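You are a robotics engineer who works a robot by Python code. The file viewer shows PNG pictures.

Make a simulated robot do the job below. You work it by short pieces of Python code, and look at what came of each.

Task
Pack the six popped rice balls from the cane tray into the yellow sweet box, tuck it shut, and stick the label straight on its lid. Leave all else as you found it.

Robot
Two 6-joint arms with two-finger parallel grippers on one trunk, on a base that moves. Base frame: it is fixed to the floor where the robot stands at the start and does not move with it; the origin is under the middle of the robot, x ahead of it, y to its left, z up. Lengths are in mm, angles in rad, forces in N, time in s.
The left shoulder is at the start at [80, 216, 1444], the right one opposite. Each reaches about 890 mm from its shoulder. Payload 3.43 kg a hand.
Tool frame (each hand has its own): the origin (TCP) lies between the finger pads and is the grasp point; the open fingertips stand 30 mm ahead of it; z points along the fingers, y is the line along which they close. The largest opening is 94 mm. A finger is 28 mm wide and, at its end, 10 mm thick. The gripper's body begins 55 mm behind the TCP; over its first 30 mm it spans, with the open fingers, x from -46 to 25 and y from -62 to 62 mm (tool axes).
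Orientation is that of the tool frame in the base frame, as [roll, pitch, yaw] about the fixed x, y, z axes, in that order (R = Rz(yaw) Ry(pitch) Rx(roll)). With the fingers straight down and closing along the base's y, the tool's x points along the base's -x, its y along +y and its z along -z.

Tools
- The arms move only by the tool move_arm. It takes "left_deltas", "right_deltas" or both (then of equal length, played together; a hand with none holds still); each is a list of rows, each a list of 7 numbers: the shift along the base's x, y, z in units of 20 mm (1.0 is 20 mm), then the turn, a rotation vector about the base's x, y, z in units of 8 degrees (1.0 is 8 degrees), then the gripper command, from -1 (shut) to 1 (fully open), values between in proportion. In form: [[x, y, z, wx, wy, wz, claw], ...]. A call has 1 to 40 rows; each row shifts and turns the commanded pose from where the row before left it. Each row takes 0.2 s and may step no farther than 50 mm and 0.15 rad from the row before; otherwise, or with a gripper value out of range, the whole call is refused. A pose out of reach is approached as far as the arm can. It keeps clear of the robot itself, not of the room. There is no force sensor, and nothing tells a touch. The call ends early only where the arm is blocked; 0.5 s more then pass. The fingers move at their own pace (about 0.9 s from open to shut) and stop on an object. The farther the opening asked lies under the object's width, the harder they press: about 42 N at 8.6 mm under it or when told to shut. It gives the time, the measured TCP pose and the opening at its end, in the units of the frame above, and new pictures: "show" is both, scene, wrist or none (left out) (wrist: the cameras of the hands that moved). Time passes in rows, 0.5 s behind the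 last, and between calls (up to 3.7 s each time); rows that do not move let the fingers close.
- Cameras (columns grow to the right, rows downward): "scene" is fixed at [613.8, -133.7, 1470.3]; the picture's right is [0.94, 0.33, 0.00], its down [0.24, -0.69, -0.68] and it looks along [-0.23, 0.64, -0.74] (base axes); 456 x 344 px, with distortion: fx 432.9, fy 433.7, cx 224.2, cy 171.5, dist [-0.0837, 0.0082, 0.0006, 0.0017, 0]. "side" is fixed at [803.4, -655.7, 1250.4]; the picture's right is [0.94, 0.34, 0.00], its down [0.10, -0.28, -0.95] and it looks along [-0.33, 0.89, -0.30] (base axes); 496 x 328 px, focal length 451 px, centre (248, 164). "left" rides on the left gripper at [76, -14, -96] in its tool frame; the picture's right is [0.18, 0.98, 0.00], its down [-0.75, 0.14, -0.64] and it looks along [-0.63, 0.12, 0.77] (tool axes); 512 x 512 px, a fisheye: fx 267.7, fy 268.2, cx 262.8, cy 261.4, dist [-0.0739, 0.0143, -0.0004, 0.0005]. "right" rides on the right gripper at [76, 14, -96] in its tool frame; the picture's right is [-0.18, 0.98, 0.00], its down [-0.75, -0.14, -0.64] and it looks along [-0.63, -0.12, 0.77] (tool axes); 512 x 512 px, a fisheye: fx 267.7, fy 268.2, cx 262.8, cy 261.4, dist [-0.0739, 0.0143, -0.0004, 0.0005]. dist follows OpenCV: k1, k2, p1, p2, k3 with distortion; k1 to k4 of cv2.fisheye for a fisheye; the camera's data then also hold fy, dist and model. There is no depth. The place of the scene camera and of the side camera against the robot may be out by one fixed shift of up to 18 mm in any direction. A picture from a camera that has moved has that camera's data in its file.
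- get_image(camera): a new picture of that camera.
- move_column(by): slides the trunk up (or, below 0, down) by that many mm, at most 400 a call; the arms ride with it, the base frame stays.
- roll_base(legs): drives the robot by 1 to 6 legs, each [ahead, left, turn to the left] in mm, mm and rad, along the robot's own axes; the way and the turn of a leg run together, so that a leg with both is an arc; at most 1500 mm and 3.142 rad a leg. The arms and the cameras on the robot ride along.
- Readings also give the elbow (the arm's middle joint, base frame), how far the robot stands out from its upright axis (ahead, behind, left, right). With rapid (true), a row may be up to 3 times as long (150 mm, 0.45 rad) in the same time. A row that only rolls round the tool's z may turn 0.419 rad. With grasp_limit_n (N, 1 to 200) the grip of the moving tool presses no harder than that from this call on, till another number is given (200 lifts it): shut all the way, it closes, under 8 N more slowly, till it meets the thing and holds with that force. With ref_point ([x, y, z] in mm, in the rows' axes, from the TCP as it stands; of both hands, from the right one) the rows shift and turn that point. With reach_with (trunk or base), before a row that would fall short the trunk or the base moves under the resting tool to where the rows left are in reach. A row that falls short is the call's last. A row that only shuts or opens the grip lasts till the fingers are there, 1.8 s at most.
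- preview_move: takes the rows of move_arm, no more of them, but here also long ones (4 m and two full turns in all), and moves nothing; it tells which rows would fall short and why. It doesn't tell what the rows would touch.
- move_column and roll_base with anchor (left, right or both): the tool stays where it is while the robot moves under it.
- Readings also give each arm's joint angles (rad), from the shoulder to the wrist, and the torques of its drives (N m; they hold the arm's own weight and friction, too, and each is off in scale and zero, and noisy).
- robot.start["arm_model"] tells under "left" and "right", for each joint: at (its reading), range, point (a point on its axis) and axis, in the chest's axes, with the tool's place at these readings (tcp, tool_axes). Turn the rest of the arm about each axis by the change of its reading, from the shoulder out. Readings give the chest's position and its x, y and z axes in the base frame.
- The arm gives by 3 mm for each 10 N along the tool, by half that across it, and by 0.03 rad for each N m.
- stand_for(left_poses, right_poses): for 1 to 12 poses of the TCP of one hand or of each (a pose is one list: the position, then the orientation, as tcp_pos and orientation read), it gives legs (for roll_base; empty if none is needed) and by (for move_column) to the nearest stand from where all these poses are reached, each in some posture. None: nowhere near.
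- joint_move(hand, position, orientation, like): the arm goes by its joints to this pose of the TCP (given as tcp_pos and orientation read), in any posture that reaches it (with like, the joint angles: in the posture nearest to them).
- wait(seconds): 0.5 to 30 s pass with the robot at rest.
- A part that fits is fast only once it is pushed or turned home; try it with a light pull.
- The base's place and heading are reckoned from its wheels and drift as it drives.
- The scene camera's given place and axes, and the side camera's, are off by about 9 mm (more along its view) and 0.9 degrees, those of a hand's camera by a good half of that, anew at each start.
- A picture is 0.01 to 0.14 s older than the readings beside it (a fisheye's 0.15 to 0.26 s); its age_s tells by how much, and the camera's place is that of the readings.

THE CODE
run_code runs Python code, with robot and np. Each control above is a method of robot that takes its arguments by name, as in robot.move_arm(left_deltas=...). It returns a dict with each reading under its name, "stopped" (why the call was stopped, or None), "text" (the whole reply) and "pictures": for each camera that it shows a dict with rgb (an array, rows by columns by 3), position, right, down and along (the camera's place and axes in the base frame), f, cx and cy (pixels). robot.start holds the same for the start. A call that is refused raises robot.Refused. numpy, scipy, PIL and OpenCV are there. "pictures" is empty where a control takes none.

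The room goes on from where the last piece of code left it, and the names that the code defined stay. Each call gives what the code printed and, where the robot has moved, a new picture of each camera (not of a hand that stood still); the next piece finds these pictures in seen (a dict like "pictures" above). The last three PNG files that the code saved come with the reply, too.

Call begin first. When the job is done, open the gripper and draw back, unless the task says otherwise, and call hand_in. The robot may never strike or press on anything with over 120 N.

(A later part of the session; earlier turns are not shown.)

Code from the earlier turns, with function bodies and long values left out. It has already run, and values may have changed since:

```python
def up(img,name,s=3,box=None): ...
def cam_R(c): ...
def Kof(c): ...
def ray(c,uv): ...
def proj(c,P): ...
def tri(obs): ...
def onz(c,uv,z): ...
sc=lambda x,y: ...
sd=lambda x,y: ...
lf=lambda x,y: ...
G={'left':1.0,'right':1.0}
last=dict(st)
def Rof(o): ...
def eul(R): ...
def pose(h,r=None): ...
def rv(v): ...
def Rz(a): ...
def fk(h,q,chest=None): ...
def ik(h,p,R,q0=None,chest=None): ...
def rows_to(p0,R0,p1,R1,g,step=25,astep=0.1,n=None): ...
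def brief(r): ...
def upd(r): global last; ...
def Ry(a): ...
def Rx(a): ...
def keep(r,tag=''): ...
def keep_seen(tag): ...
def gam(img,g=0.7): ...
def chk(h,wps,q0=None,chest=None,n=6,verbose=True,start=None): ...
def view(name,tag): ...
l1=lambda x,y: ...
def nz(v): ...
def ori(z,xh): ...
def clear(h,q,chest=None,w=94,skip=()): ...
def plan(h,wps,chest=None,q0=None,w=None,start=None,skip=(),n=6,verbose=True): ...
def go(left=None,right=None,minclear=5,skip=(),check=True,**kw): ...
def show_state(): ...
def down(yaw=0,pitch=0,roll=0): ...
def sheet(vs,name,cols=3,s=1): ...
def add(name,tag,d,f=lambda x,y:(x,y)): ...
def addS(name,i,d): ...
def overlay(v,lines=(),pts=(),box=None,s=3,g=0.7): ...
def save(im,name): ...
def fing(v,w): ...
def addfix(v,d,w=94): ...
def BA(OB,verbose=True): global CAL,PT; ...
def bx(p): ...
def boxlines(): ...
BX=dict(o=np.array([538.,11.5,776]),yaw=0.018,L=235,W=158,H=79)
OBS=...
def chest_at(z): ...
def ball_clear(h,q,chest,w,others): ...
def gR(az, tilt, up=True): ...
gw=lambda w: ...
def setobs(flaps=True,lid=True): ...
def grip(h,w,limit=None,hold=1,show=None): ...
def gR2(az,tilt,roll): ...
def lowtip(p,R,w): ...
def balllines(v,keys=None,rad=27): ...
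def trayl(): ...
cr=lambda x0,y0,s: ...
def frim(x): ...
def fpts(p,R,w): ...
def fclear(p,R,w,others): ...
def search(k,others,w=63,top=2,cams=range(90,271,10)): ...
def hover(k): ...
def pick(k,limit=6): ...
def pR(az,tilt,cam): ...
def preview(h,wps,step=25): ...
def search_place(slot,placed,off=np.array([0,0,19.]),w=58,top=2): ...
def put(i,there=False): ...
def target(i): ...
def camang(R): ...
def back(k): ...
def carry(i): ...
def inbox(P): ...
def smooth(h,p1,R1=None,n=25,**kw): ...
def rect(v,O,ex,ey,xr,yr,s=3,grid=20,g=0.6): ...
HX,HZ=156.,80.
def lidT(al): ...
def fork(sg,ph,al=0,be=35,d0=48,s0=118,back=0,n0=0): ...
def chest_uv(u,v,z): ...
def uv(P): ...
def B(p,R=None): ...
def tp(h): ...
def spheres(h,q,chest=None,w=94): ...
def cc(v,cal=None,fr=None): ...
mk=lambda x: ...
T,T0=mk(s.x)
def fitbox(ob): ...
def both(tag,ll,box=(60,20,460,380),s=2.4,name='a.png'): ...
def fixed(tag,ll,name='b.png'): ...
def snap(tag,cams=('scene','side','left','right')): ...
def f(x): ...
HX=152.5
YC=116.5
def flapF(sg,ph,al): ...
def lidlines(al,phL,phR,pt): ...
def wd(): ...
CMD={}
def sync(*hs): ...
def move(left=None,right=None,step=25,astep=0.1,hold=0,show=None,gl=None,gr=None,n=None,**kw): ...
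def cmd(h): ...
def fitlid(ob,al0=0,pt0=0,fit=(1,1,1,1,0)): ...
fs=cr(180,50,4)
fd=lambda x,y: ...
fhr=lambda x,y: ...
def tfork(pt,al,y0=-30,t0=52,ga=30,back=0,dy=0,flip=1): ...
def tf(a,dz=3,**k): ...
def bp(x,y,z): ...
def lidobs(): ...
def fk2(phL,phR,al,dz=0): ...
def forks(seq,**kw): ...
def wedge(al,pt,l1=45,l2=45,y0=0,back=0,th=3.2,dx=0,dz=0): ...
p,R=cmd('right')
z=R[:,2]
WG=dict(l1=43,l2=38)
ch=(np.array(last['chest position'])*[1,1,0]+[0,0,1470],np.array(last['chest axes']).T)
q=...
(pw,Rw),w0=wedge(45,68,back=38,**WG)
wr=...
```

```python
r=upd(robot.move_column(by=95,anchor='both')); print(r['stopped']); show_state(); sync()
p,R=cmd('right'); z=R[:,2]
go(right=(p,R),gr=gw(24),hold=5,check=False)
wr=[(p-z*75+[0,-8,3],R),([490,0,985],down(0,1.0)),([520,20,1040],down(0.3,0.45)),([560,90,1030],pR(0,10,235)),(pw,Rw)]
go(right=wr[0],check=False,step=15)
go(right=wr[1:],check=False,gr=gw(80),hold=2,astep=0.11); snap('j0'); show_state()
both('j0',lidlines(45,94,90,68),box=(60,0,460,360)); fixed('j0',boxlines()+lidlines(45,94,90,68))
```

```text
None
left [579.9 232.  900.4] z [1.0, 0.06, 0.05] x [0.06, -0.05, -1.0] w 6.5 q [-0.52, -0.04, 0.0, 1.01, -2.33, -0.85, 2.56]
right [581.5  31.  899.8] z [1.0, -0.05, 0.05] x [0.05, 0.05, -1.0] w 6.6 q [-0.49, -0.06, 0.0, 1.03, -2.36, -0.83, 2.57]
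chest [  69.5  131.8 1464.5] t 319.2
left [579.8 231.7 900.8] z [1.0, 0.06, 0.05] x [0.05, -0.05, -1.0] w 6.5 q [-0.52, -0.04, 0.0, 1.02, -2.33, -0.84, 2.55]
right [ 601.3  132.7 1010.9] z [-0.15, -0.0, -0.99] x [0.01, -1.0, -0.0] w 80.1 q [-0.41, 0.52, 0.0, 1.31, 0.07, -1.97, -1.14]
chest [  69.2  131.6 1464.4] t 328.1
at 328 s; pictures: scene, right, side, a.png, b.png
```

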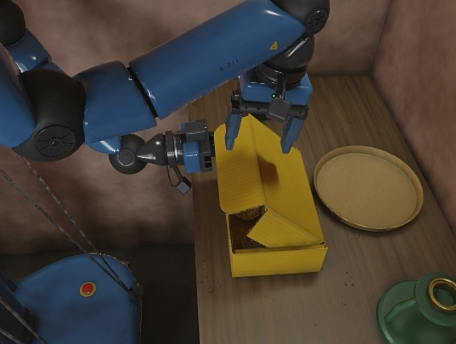

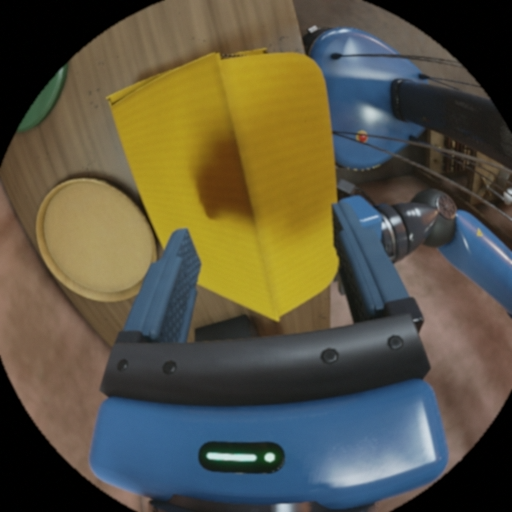

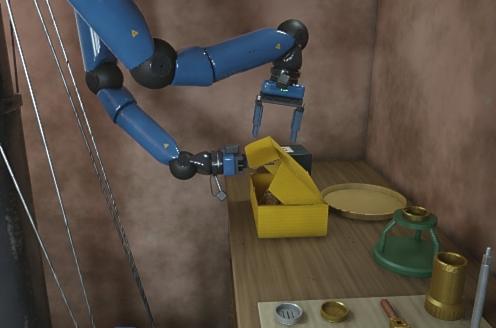

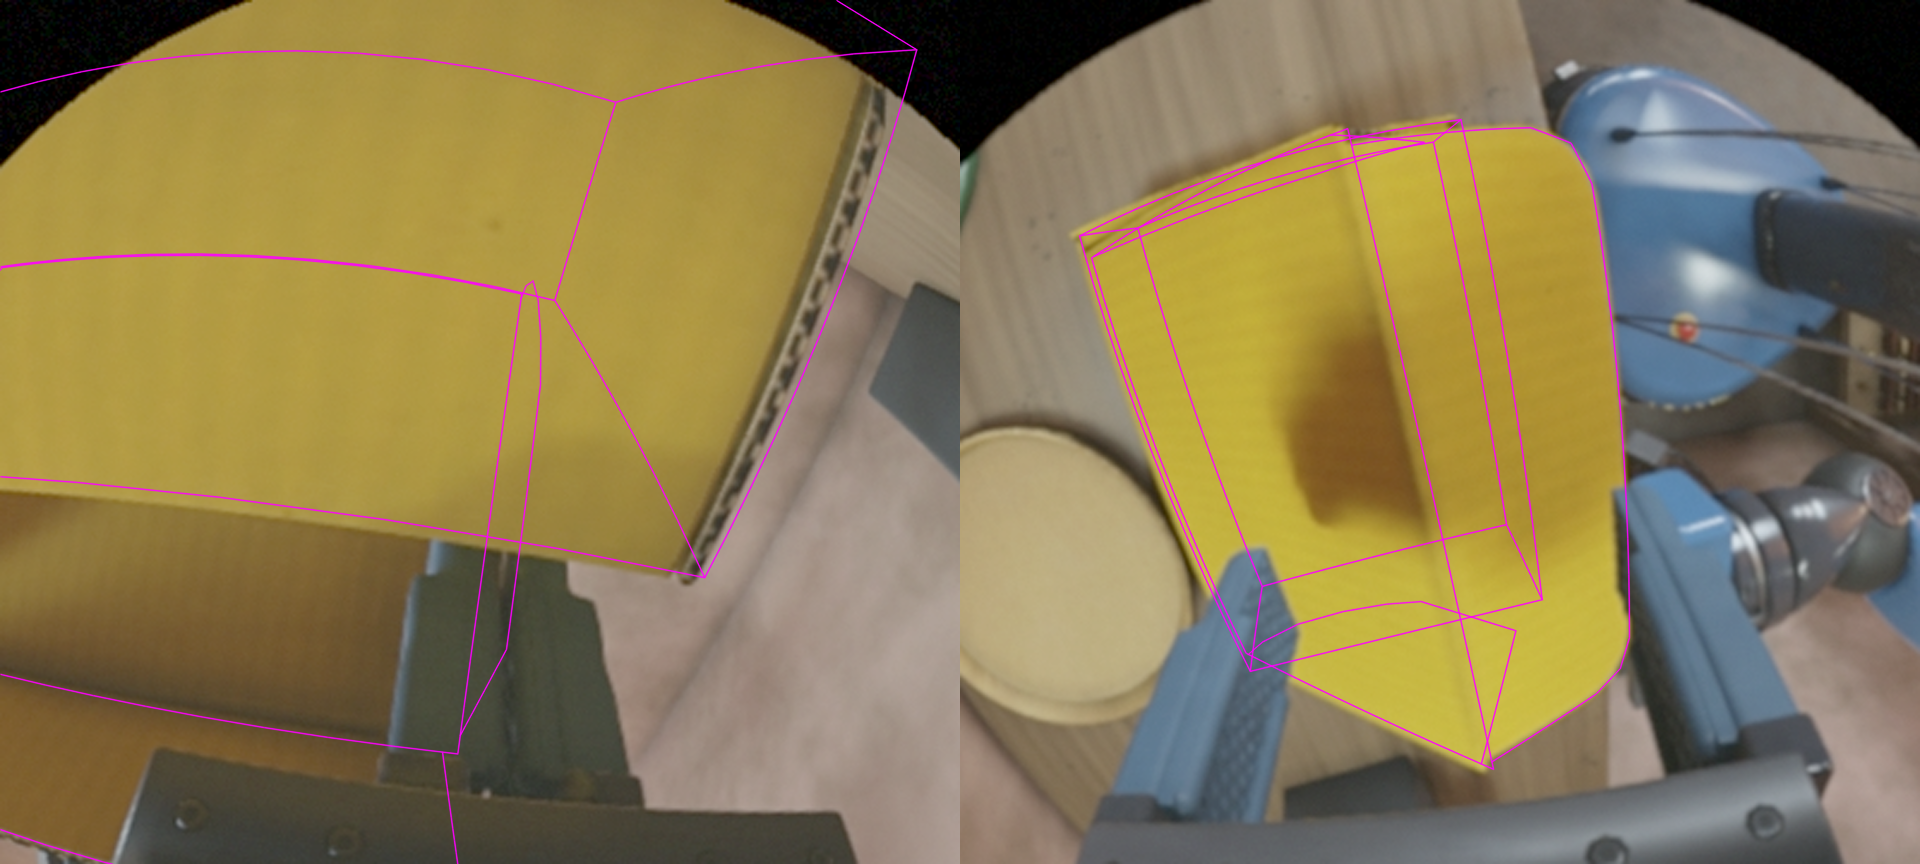

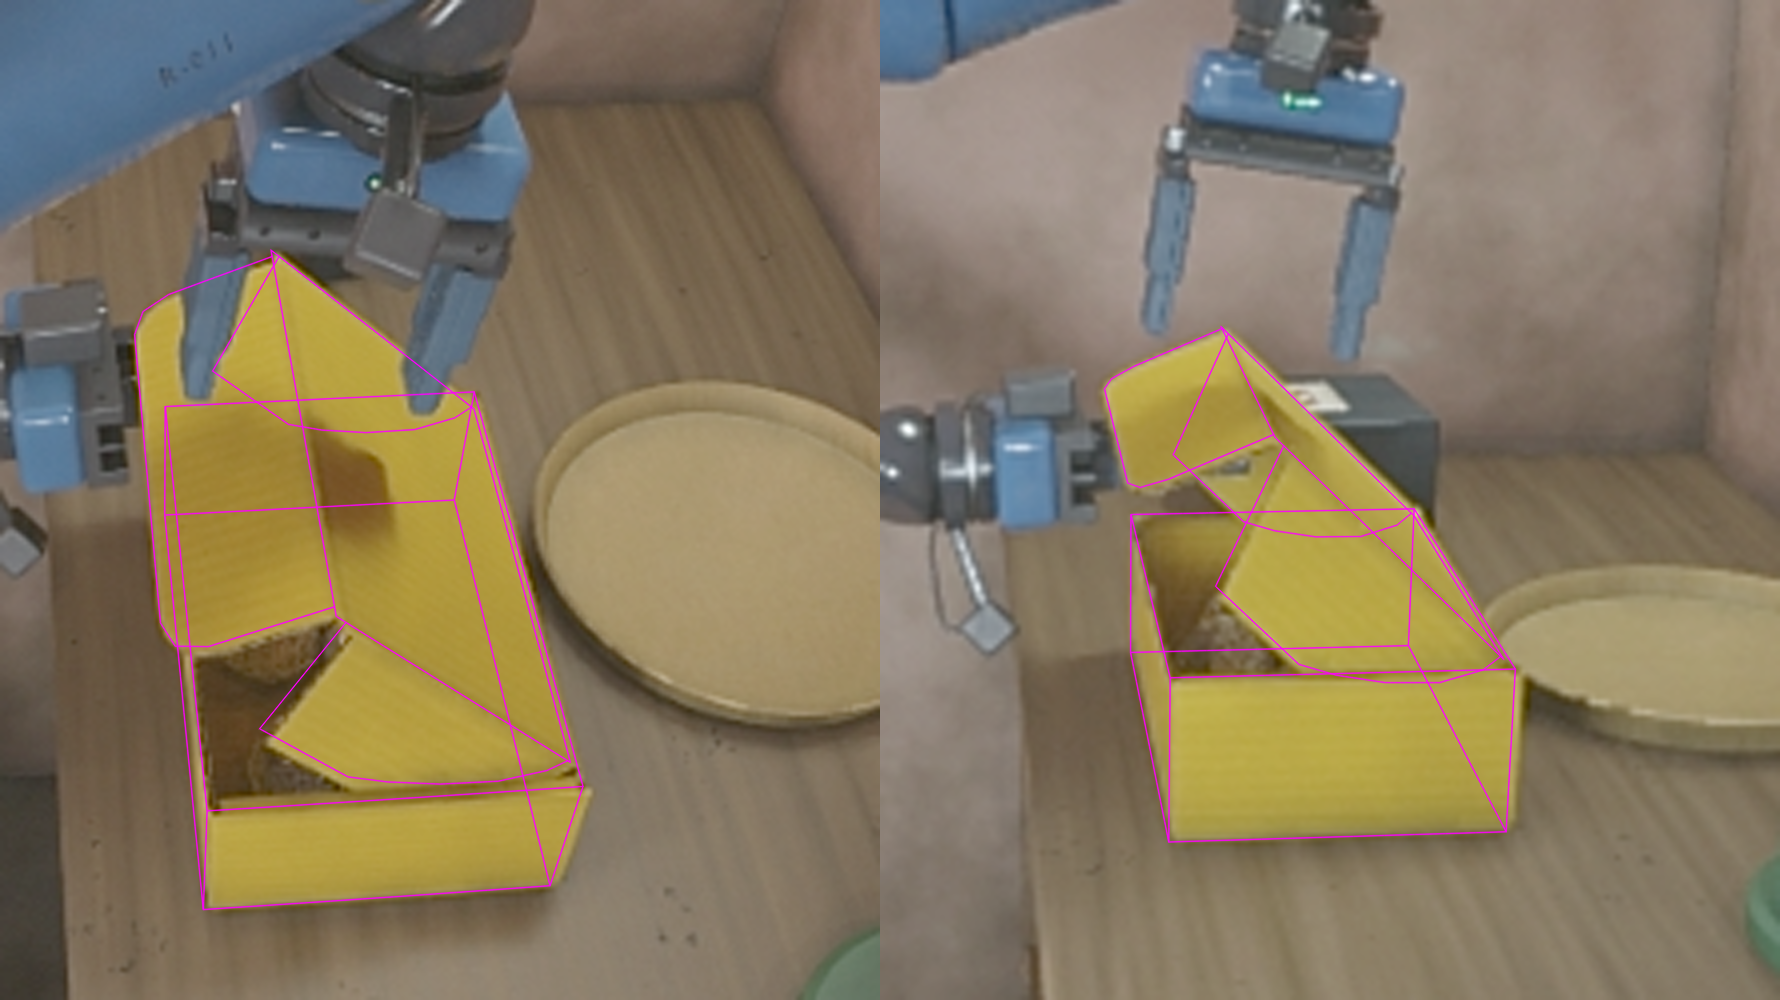

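```python
BX.update(o=np.array([554.,14.5,776]),yaw=0.018)
def wgo(seq,**kw):
    """seq of (al,pt[,back]); the opening follows row by row"""
    rows=[]; cur=CMD['right']
    for s in seq:
        (p,R),w=wedge(s[0],s[1],back=s[2] if len(s)>2 else 0,**WG); pb,Rb=B(p,R); G['right']=gw(w)
        rows+=rows_to(*cur,pb,Rb,G['right'],step=10,astep=0.08); cur=(pb,Rb)
    rows+=[[0,0,0,0,0,0,G['right']]]*kw.get('hold',1)
    r=upd(robot.move_arm(right_deltas=[[float(x) for x in y] for y in rows],grasp_limit_n=30)); CMD['right']=cur
    print(r['stopped'],'w',round(w,1),r['right_gripper_width'],'err',T.T@(pose('right')[0]-cur[0]),[l for l in r['text'].split('\n') if 'out of reach' in l])
sync('right')
wgo([(45,68,25)],hold=3); wgo([(45,68,8)]); wgo([(45,68,0)],hold=2)
snap('j1',('side','right'))
p,R=cmd('left'); z=R[:,2]
go(left=(p,R),gl=gw(22),hold=5,check=False)
go(left=(p-z*75+[0,8,3],R),check=False,step=15,hold=1); snap('j2'); show_state()
both('j2',lidlines(45,90,90,68),box=(60,0,460,360)); fixed('j2',boxlines()+lidlines(45,90,90,68))
```

```text
None w 70.8 70.9 err [-0.6 -0.3  0.5] []
None w 70.8 70.9 err [-0.8  0.3 -0.1] []
None w 70.8 70.9 err [ 0.4 -0.5 -0.2] []
off cmd left [-0.3 -0.2  2.5] [ 0.3 -0.2 -0.2]
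left [505.7 233.9 901.2] z [1.0, 0.06, 0.06] x [0.06, -0.05, -1.0] w 22.5 q [-0.7, -0.21, 0.0, 1.17, -2.17, -0.97, 2.45]
right [597.1 131.5 972.6] z [-0.15, -0.0, -0.99] x [0.01, -1.0, 0.0] w 70.9 q [-0.41, 0.49, 0.0, 1.25, 0.06, -1.87, -1.15]
chest [  69.1  131.8 1463.7] t 333.9
at 334 s; pictures: scene, right, left, side, a.png, b.png
```

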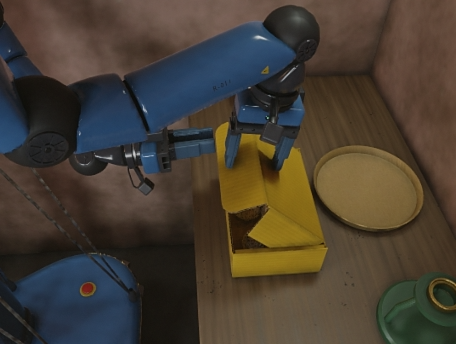

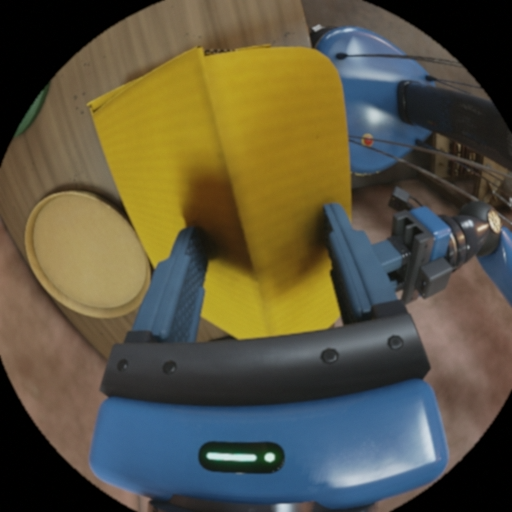

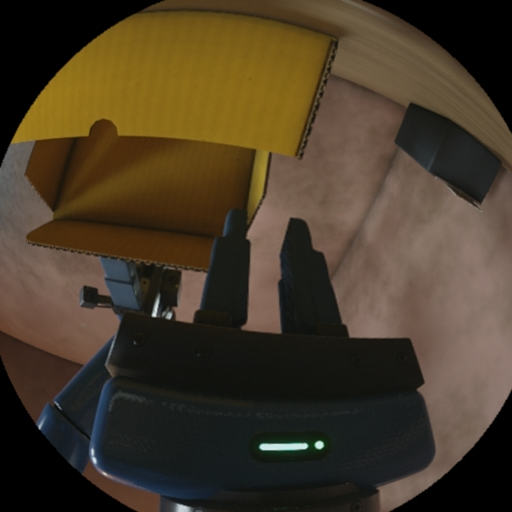

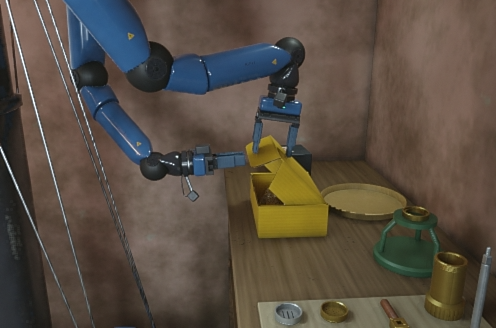

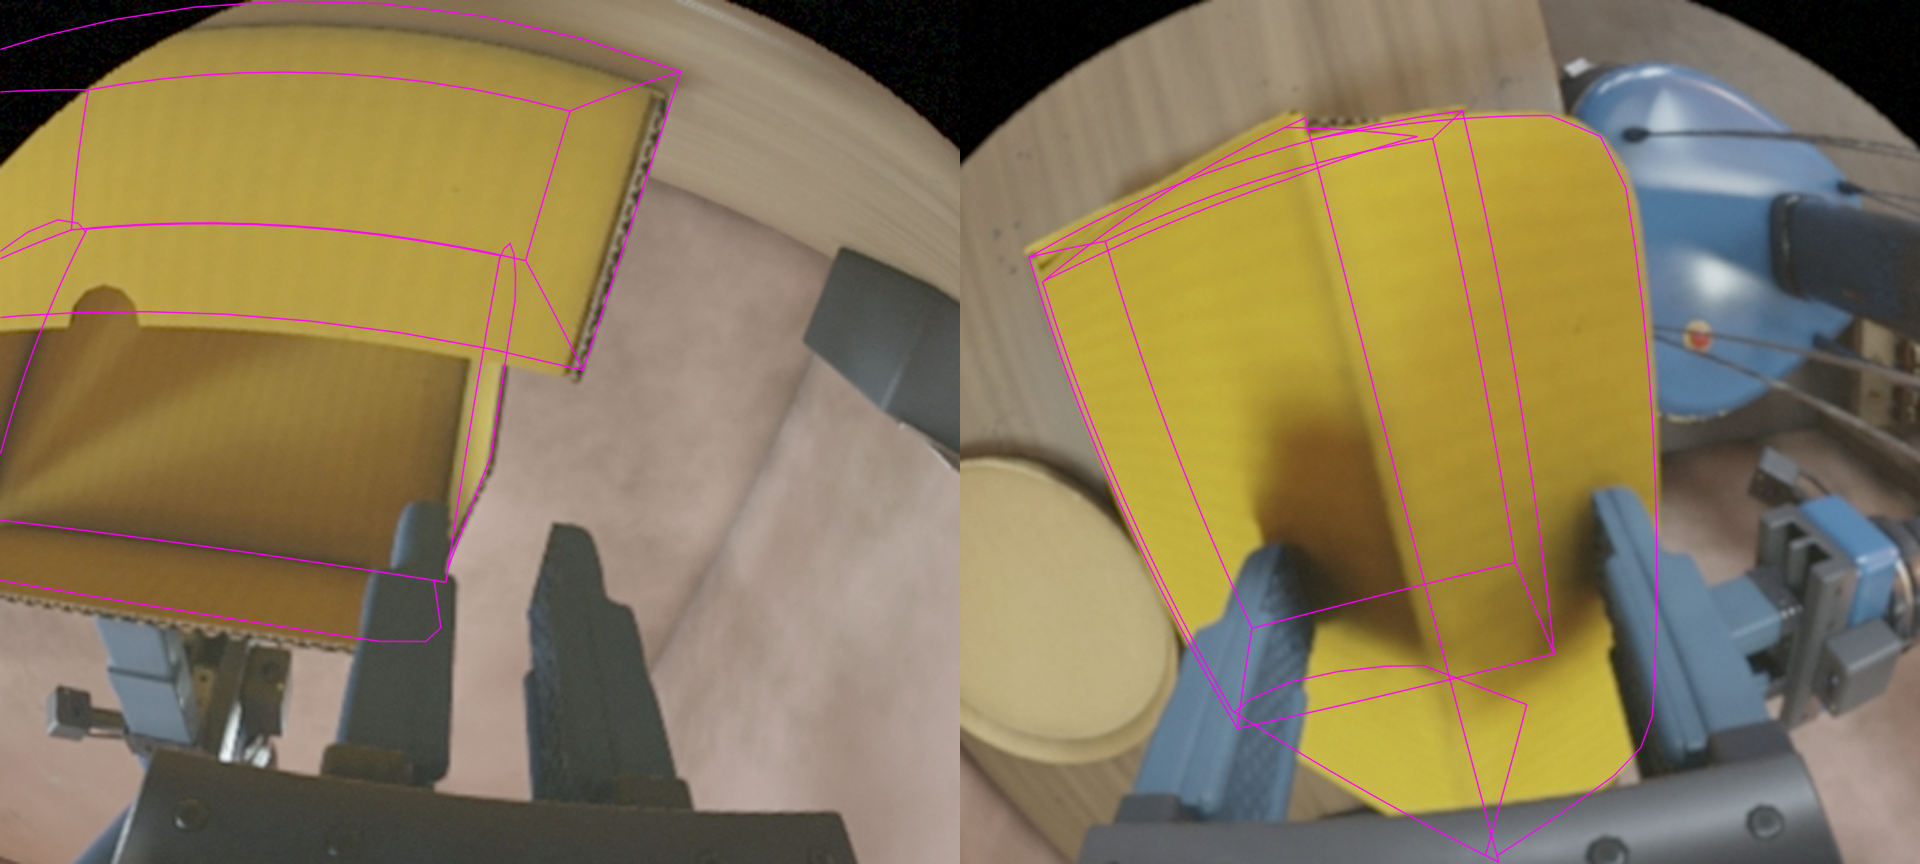

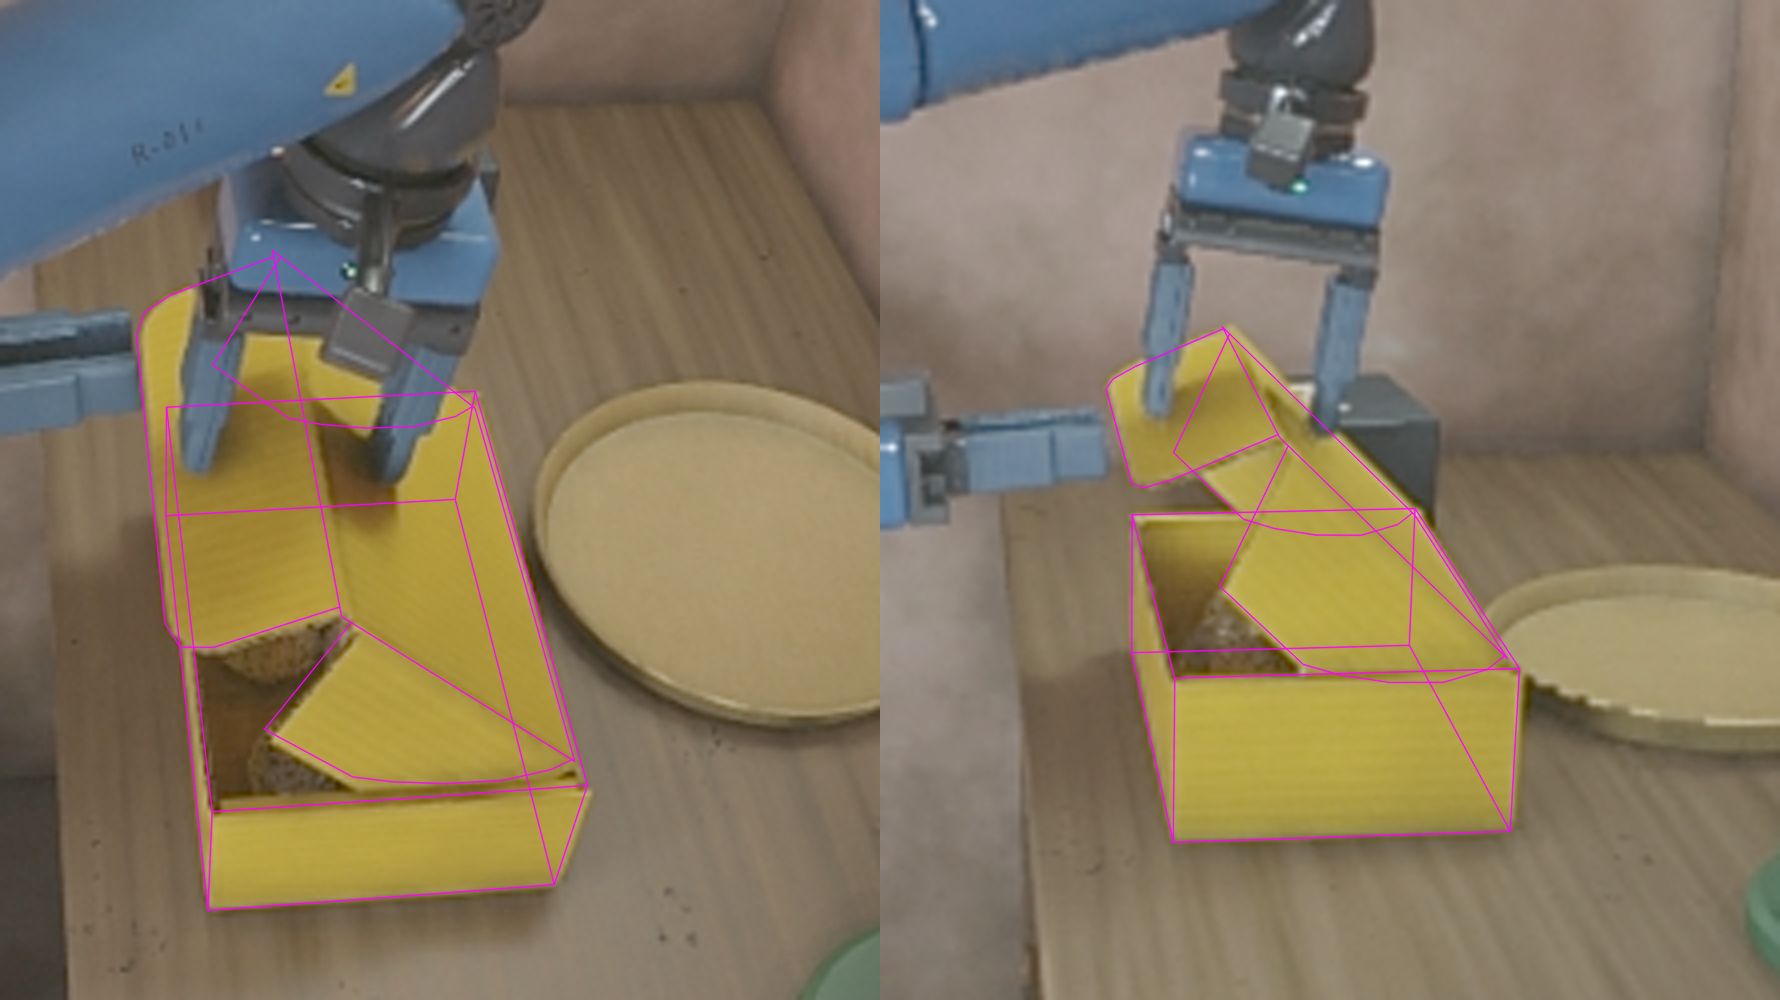

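```python
sync('left')
Ro=ori([0.12,-0.72,-0.68],[0,0,-1])
wl=[([500,300,930],ori([0.9,-0.25,-0.35],[0,0,-1])),([540,335,925],Ro)]
go(left=wl,gl=1,astep=0.1,hold=1)
wgo([(45+7*s,68+22*s) for s in np.linspace(0,1,9)[1:]],hold=2); snap('j3')
both('j3',lidlines(52,90,90,90),box=(60,0,460,360)); fixed('j3',boxlines()+lidlines(52,90,90,90))
```

```text
left 0 [0.01, -0.46, 0.0, 1.76, -1.92, 0.29, 1.83] [('finger/hood', -1), ('finger/bL', 41), ('finger/bfront', 41)]
left 1 [0.34, 0.11, 0.0, 1.45, -2.33, 1.69, 1.43] [('finger/hood', 37), ('fore/wallL', 61), ('finger/bL', 66)]
ik err 9.1
Traceback (most recent call last):
  File "code75", line 5, in <module>
    go(left=wl,gl=1,astep=0.1,hold=1)
    ~~^^^^^^^^^^^^^^^^^^^^^^^^^^^^^^^
  File "code10", line 56, in go
    plan(h,wps,skip=skip); raise RuntimeError(f'plan not ok {h} ik {e:.1f} clear {wc:.0f}')
                           ^^^^^^^^^^^^^^^^^^^^^^^^^^^^^^^^^^^^^^^^^^^^^^^^^^^^^^^^^^^^^^^^
RuntimeError: plan not ok left ik 3.5 clear -0
at 334 s; pictures: none, as the robot has not moved
```

```python
p,R=cmd('left')
wl=[(p+[-15,0,5],R),([480,250,970],down(0,1.0)),([510,320,975],down(-0.5,0.6)),([540,335,925],Ro)]
plan('left',wl)
go(left=wl,gl=1,astep=0.1,hold=1,minclear=-3)
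wgo([(45+7*s,68+22*s) for s in np.linspace(0,1,9)[1:]],hold=2); snap('j3')
both('j3',lidlines(52,90,90,90),box=(60,0,460,360)); fixed('j3',boxlines()+lidlines(52,90,90,90))
```

```text
left 0 [-0.75, -0.25, 0.0, 1.23, -2.12, -0.99, 2.41] [('finger/hood', -1), ('finger/bL', 39), ('finger/bfront', 39)]
left 1 [-0.56, -0.46, 0.0, 2.02, -0.69, -0.76, 0.86] [('finger/hood', 14), ('finger/bL', 57), ('finger/bfront', 57)]
left 2 [0.1, -0.25, 0.0, 2.07, 0.34, -1.32, -0.61] [('finger/hood', 21), ('body/hood', 94), ('finger/bL', 100)]
left 3 [0.34, 0.11, 0.0, 1.45, 0.81, -1.69, -1.71] [('finger/hood', 53), ('fore/wallL', 61), ('finger/bL', 79)]
ik err 0.0
off cmd left [ 2.3  0.7 -2.4] [-0.1  0.1 -0.2]
None w 61.9 62.1 err [-1.1 -0.2  1.2] []
at 341 s; pictures: scene, right, left, side, a.png, b.png
```

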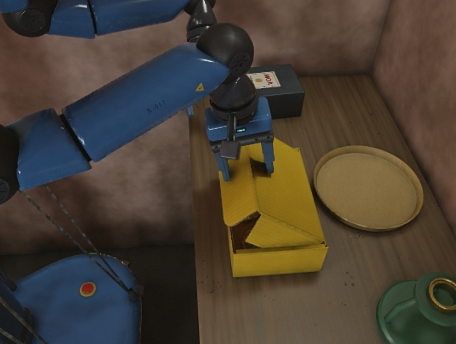

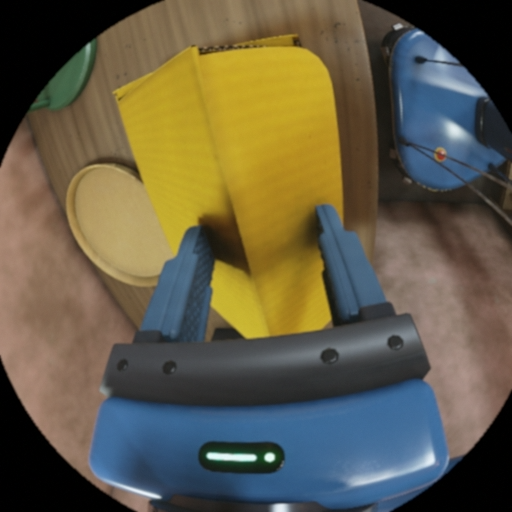

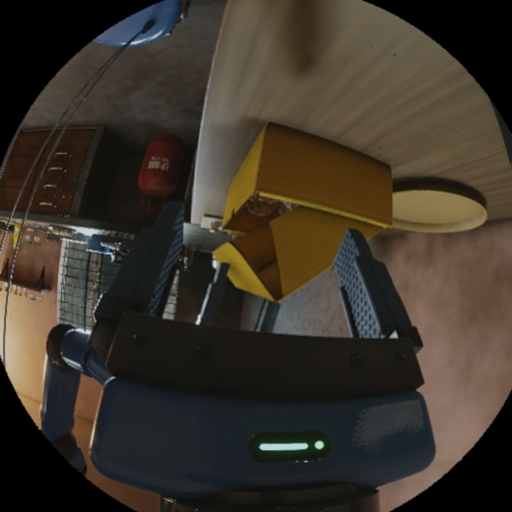

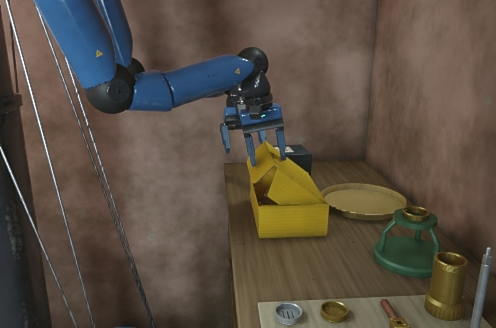

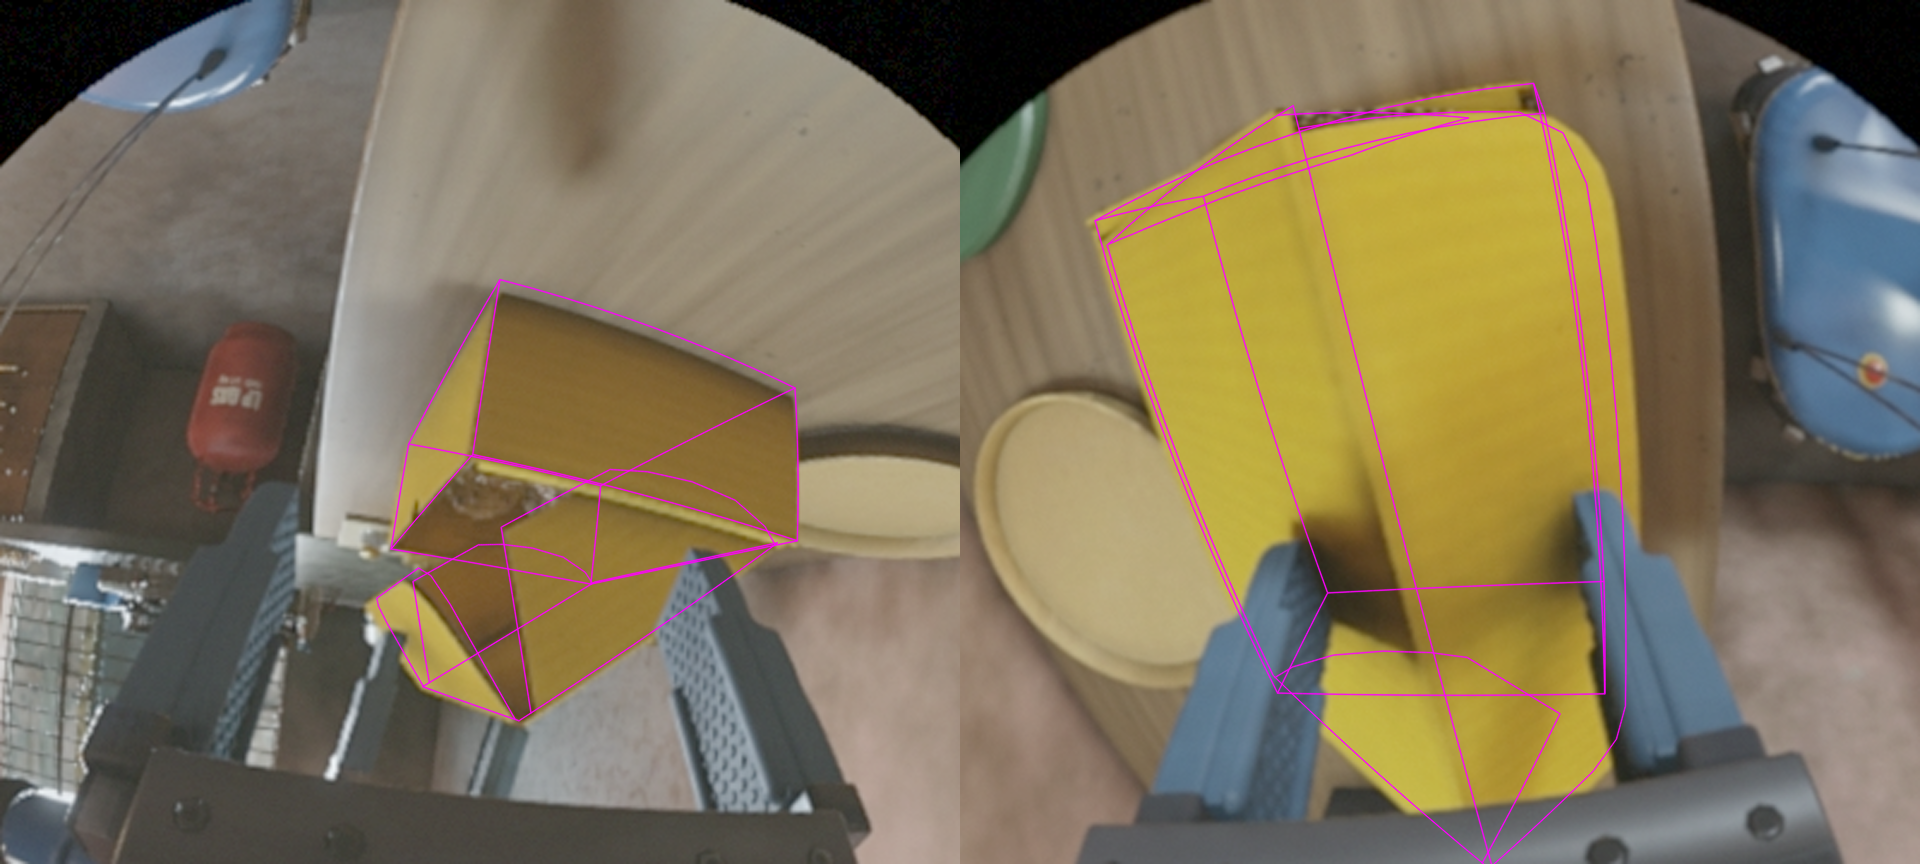

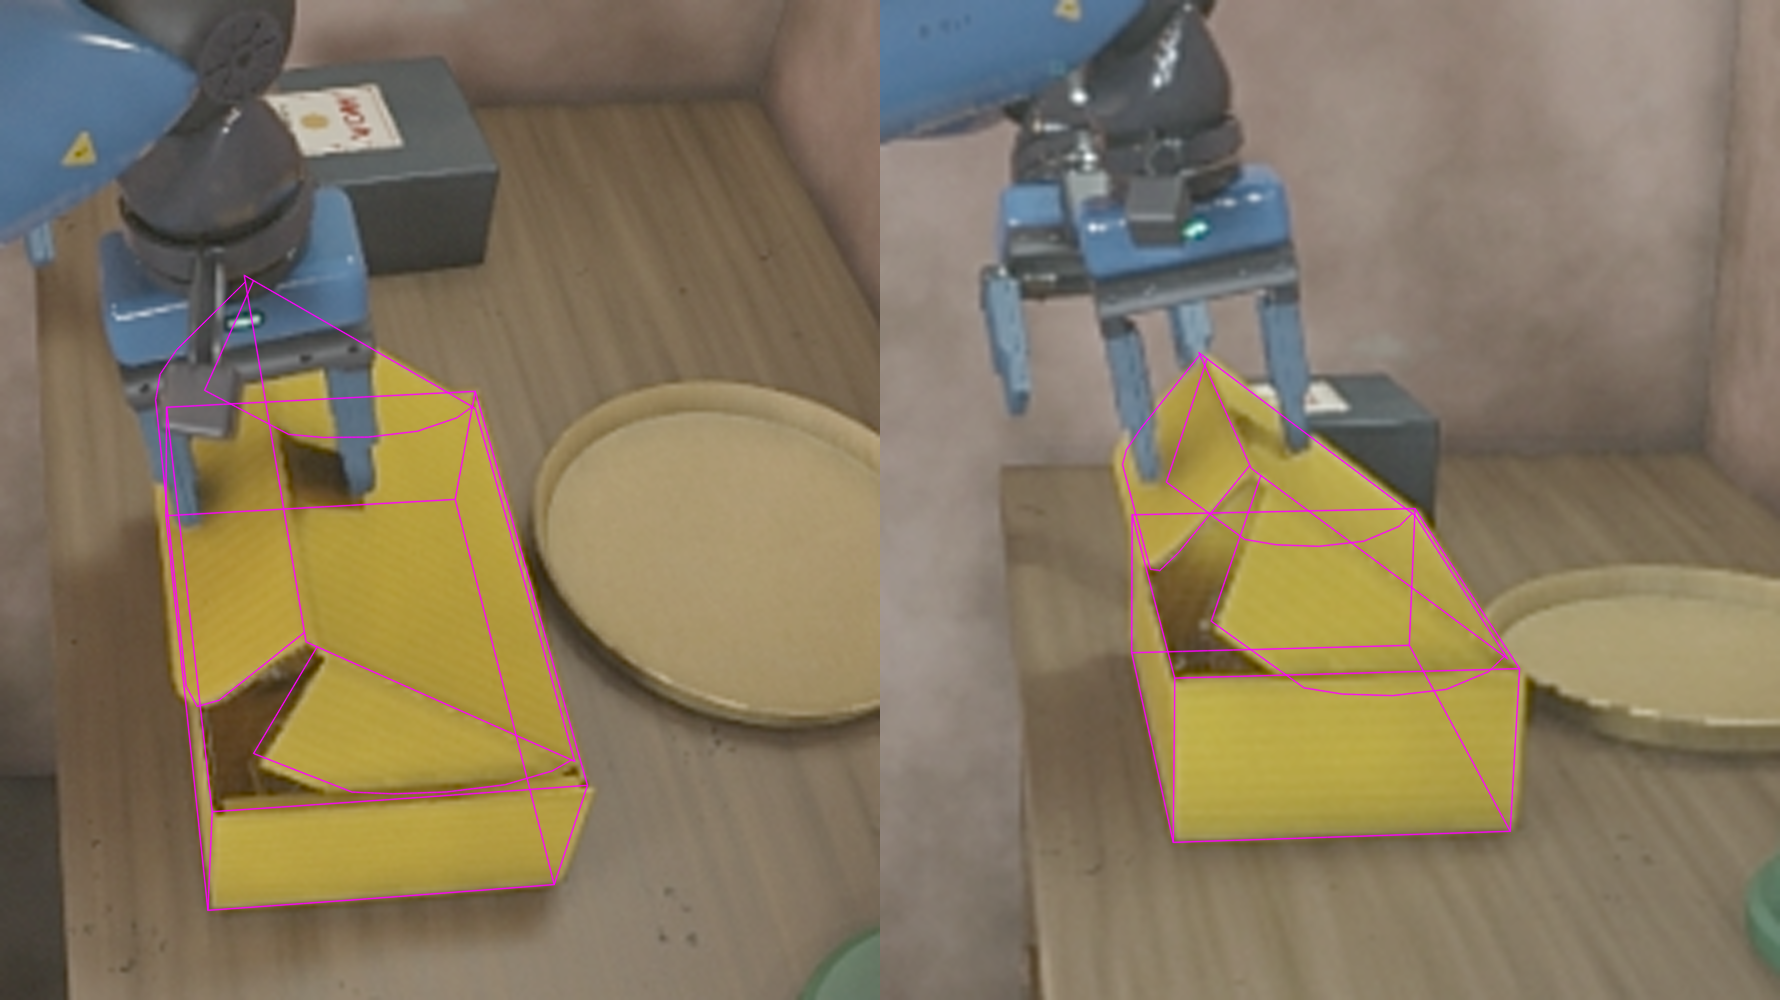

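```python
wgo([(52+5*s,90+26*s) for s in np.linspace(0,1,11)[1:]],hold=3); snap('j4')
both('j4',lidlines(57,90,90,110),box=(150,80,400,330),s=3.84); fixed('j4',boxlines()+lidlines(57,90,90,110))
```

```text
None w 48.5 49.0 err [0.  0.2 0.4] []
at 345 s; pictures: scene, right, side, a.png, b.png
```

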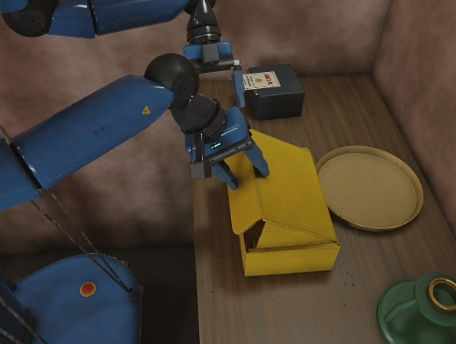

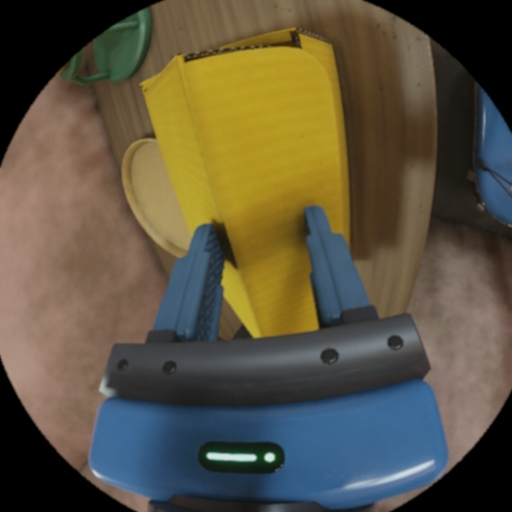

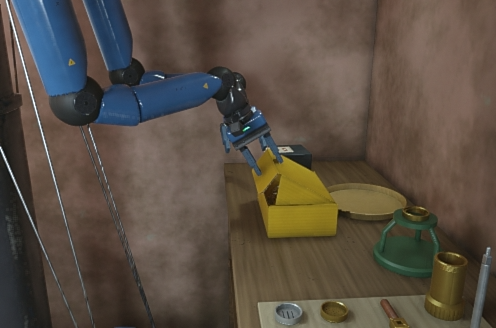

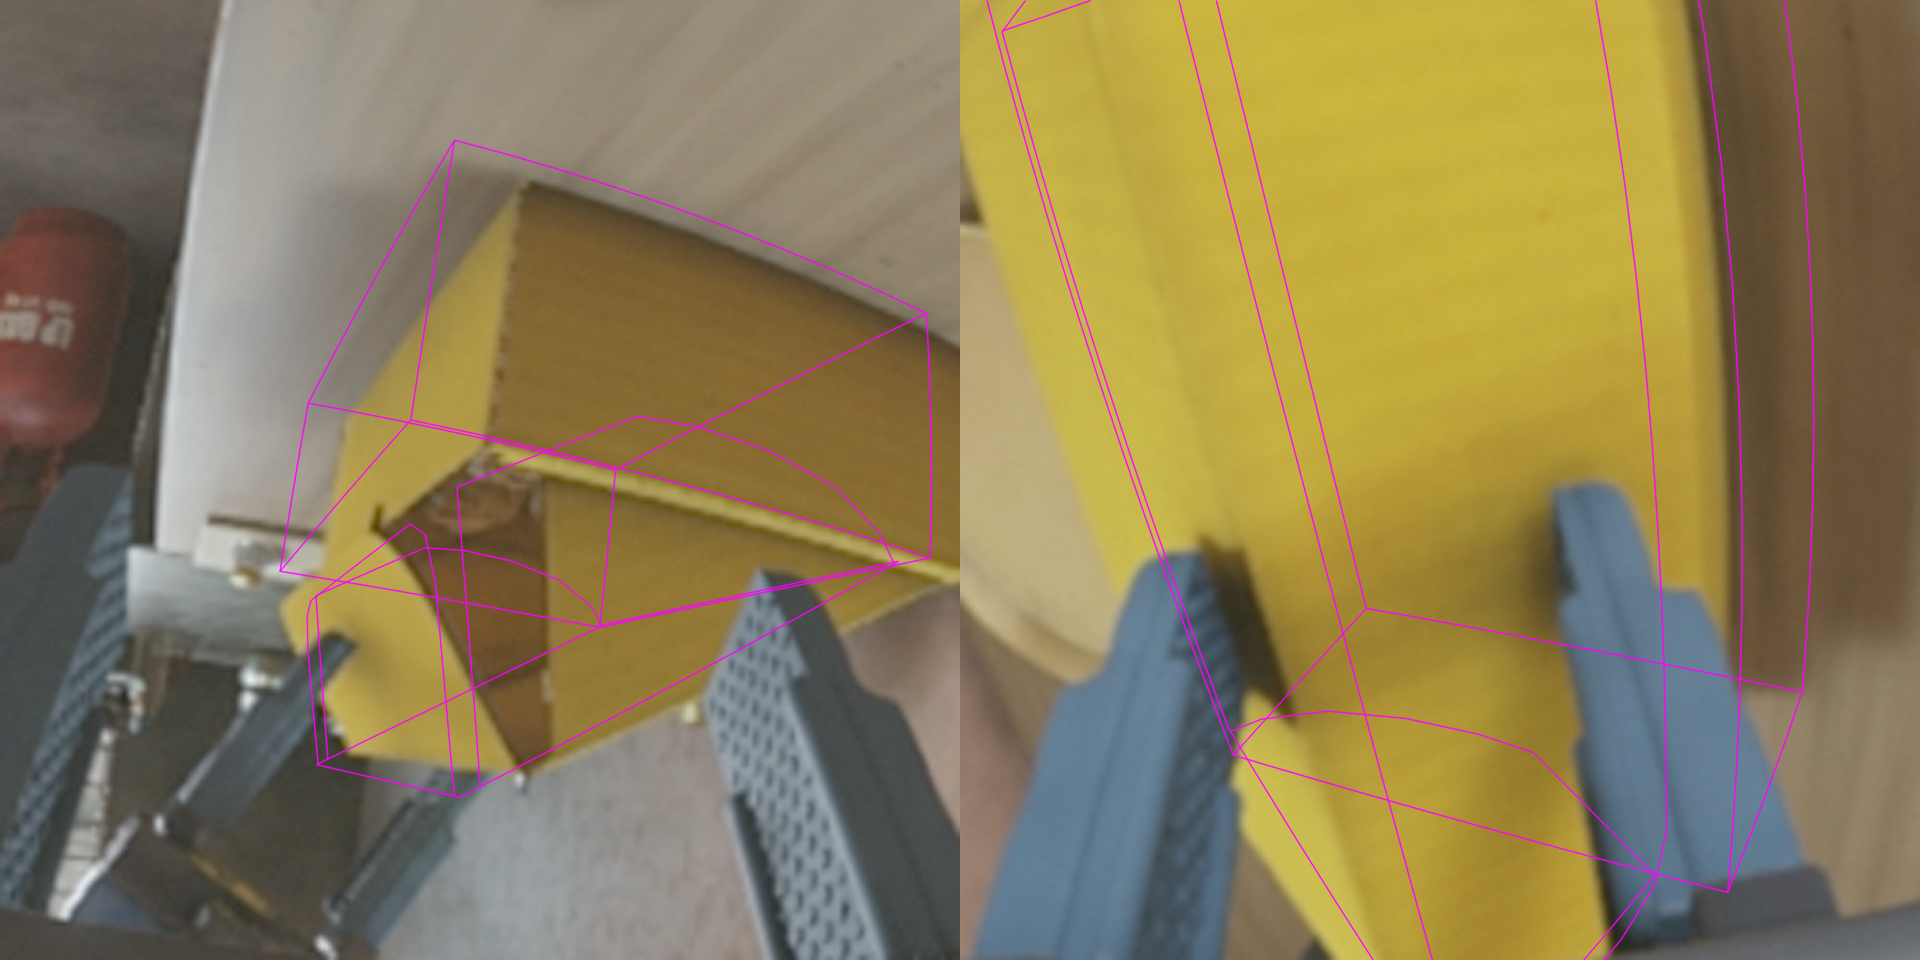

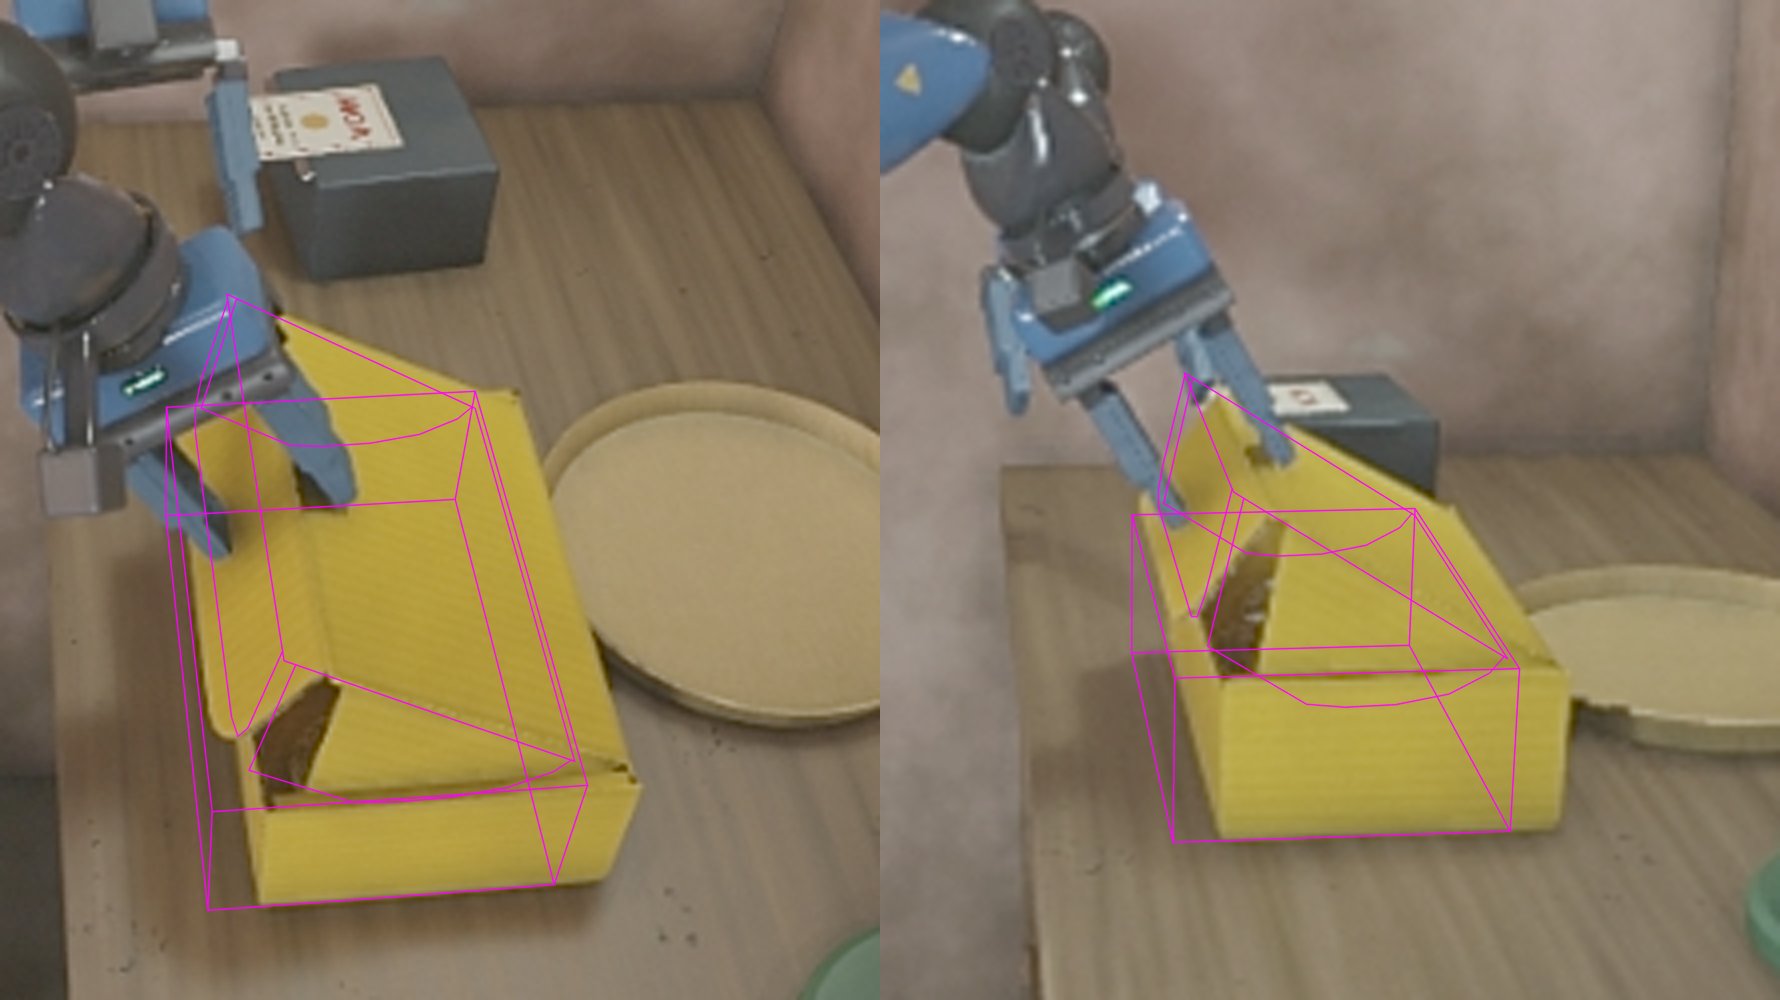

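```python
vs,vd,va,vb=[view(n,'j4') for n in('scene','side','left','right')]; fz=cr(150,80,3.84)
AL,PTK=fitlid([(vs,'b',(0,0,0),fs(258,905)),(vs,'b',(1,0,0),fs(603,880)),(vs,'b',(1,0,1),fs(640,780)),(vs,'b',(1,1,1),fs(520,392)),(vs,'l',(-104.5,150.5),fs(325,676)),
 (vd,'b',(0,0,1),fd(1222,680)),(vd,'b',(0,0,0),fd(1220,838)),(vd,'b',(1,0,0),fd(1558,829)),(vd,'b',(1,0,1),fd(1568,670)),(vd,'b',(1,1,1),fd(1452,508)),
 (va,'b',(0,1,0),fz(526,185)),(va,'b',(0,1,1),fz(487,443)),(va,'l',(104.5,150.5),fz(522,780)),(va,'t',(100,50),fz(405,572)),(va,'t',(82,68),fz(372,525))],al0=62,pt0=85,fit=(1,1,1,1,1))
p,R=tp('right'); w=last['right_gripper_width']; es,en=lidT(np.radians(AL)); et,nt=lidT(np.radians(AL+PTK)); H=np.array([HX,YC,HZ])
for sg in(-1,1):
    P=inbox(p+R@np.array([0,sg*w/2,30])); print(P,'lid s,n',round((P-H)@es,1),round(-(P-H)@en,1),'tuck t,n',round((P-H-es*150.5)@et,1),round(-(P-H-es*150.5)@nt,1))
both('j4',lidlines(AL,90,90,PTK),box=(150,80,400,330),s=3.84); fixed('j4',boxlines()+lidlines(AL,90,90,PTK))
```

```text
o [575.8  12.7] yaw 0.024 al 61.0 pt 82.2 res [-0.2  1.8 -0.1  0.3 -0.4  1.8 -2.4 -0.7  0.3  0.3  0.7 -0.7  0.5  0.2
 -0.2 -1.  -0.1 -0.8 -0.1 -0.  -0.2 -3.9  1.4 -0.7 -0.2 -3.8  3.4  2.3
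 -1.3  0.9]
[ 39.1 118.5 144.6] lid s,n 130.5 1.6 tuck t,n -4.3 -19.6
[ -3.3 119.  120. ] lid s,n 155.6 -40.5 tuck t,n 40.8 -0.4
at 345 s; pictures: a.png, b.png
```

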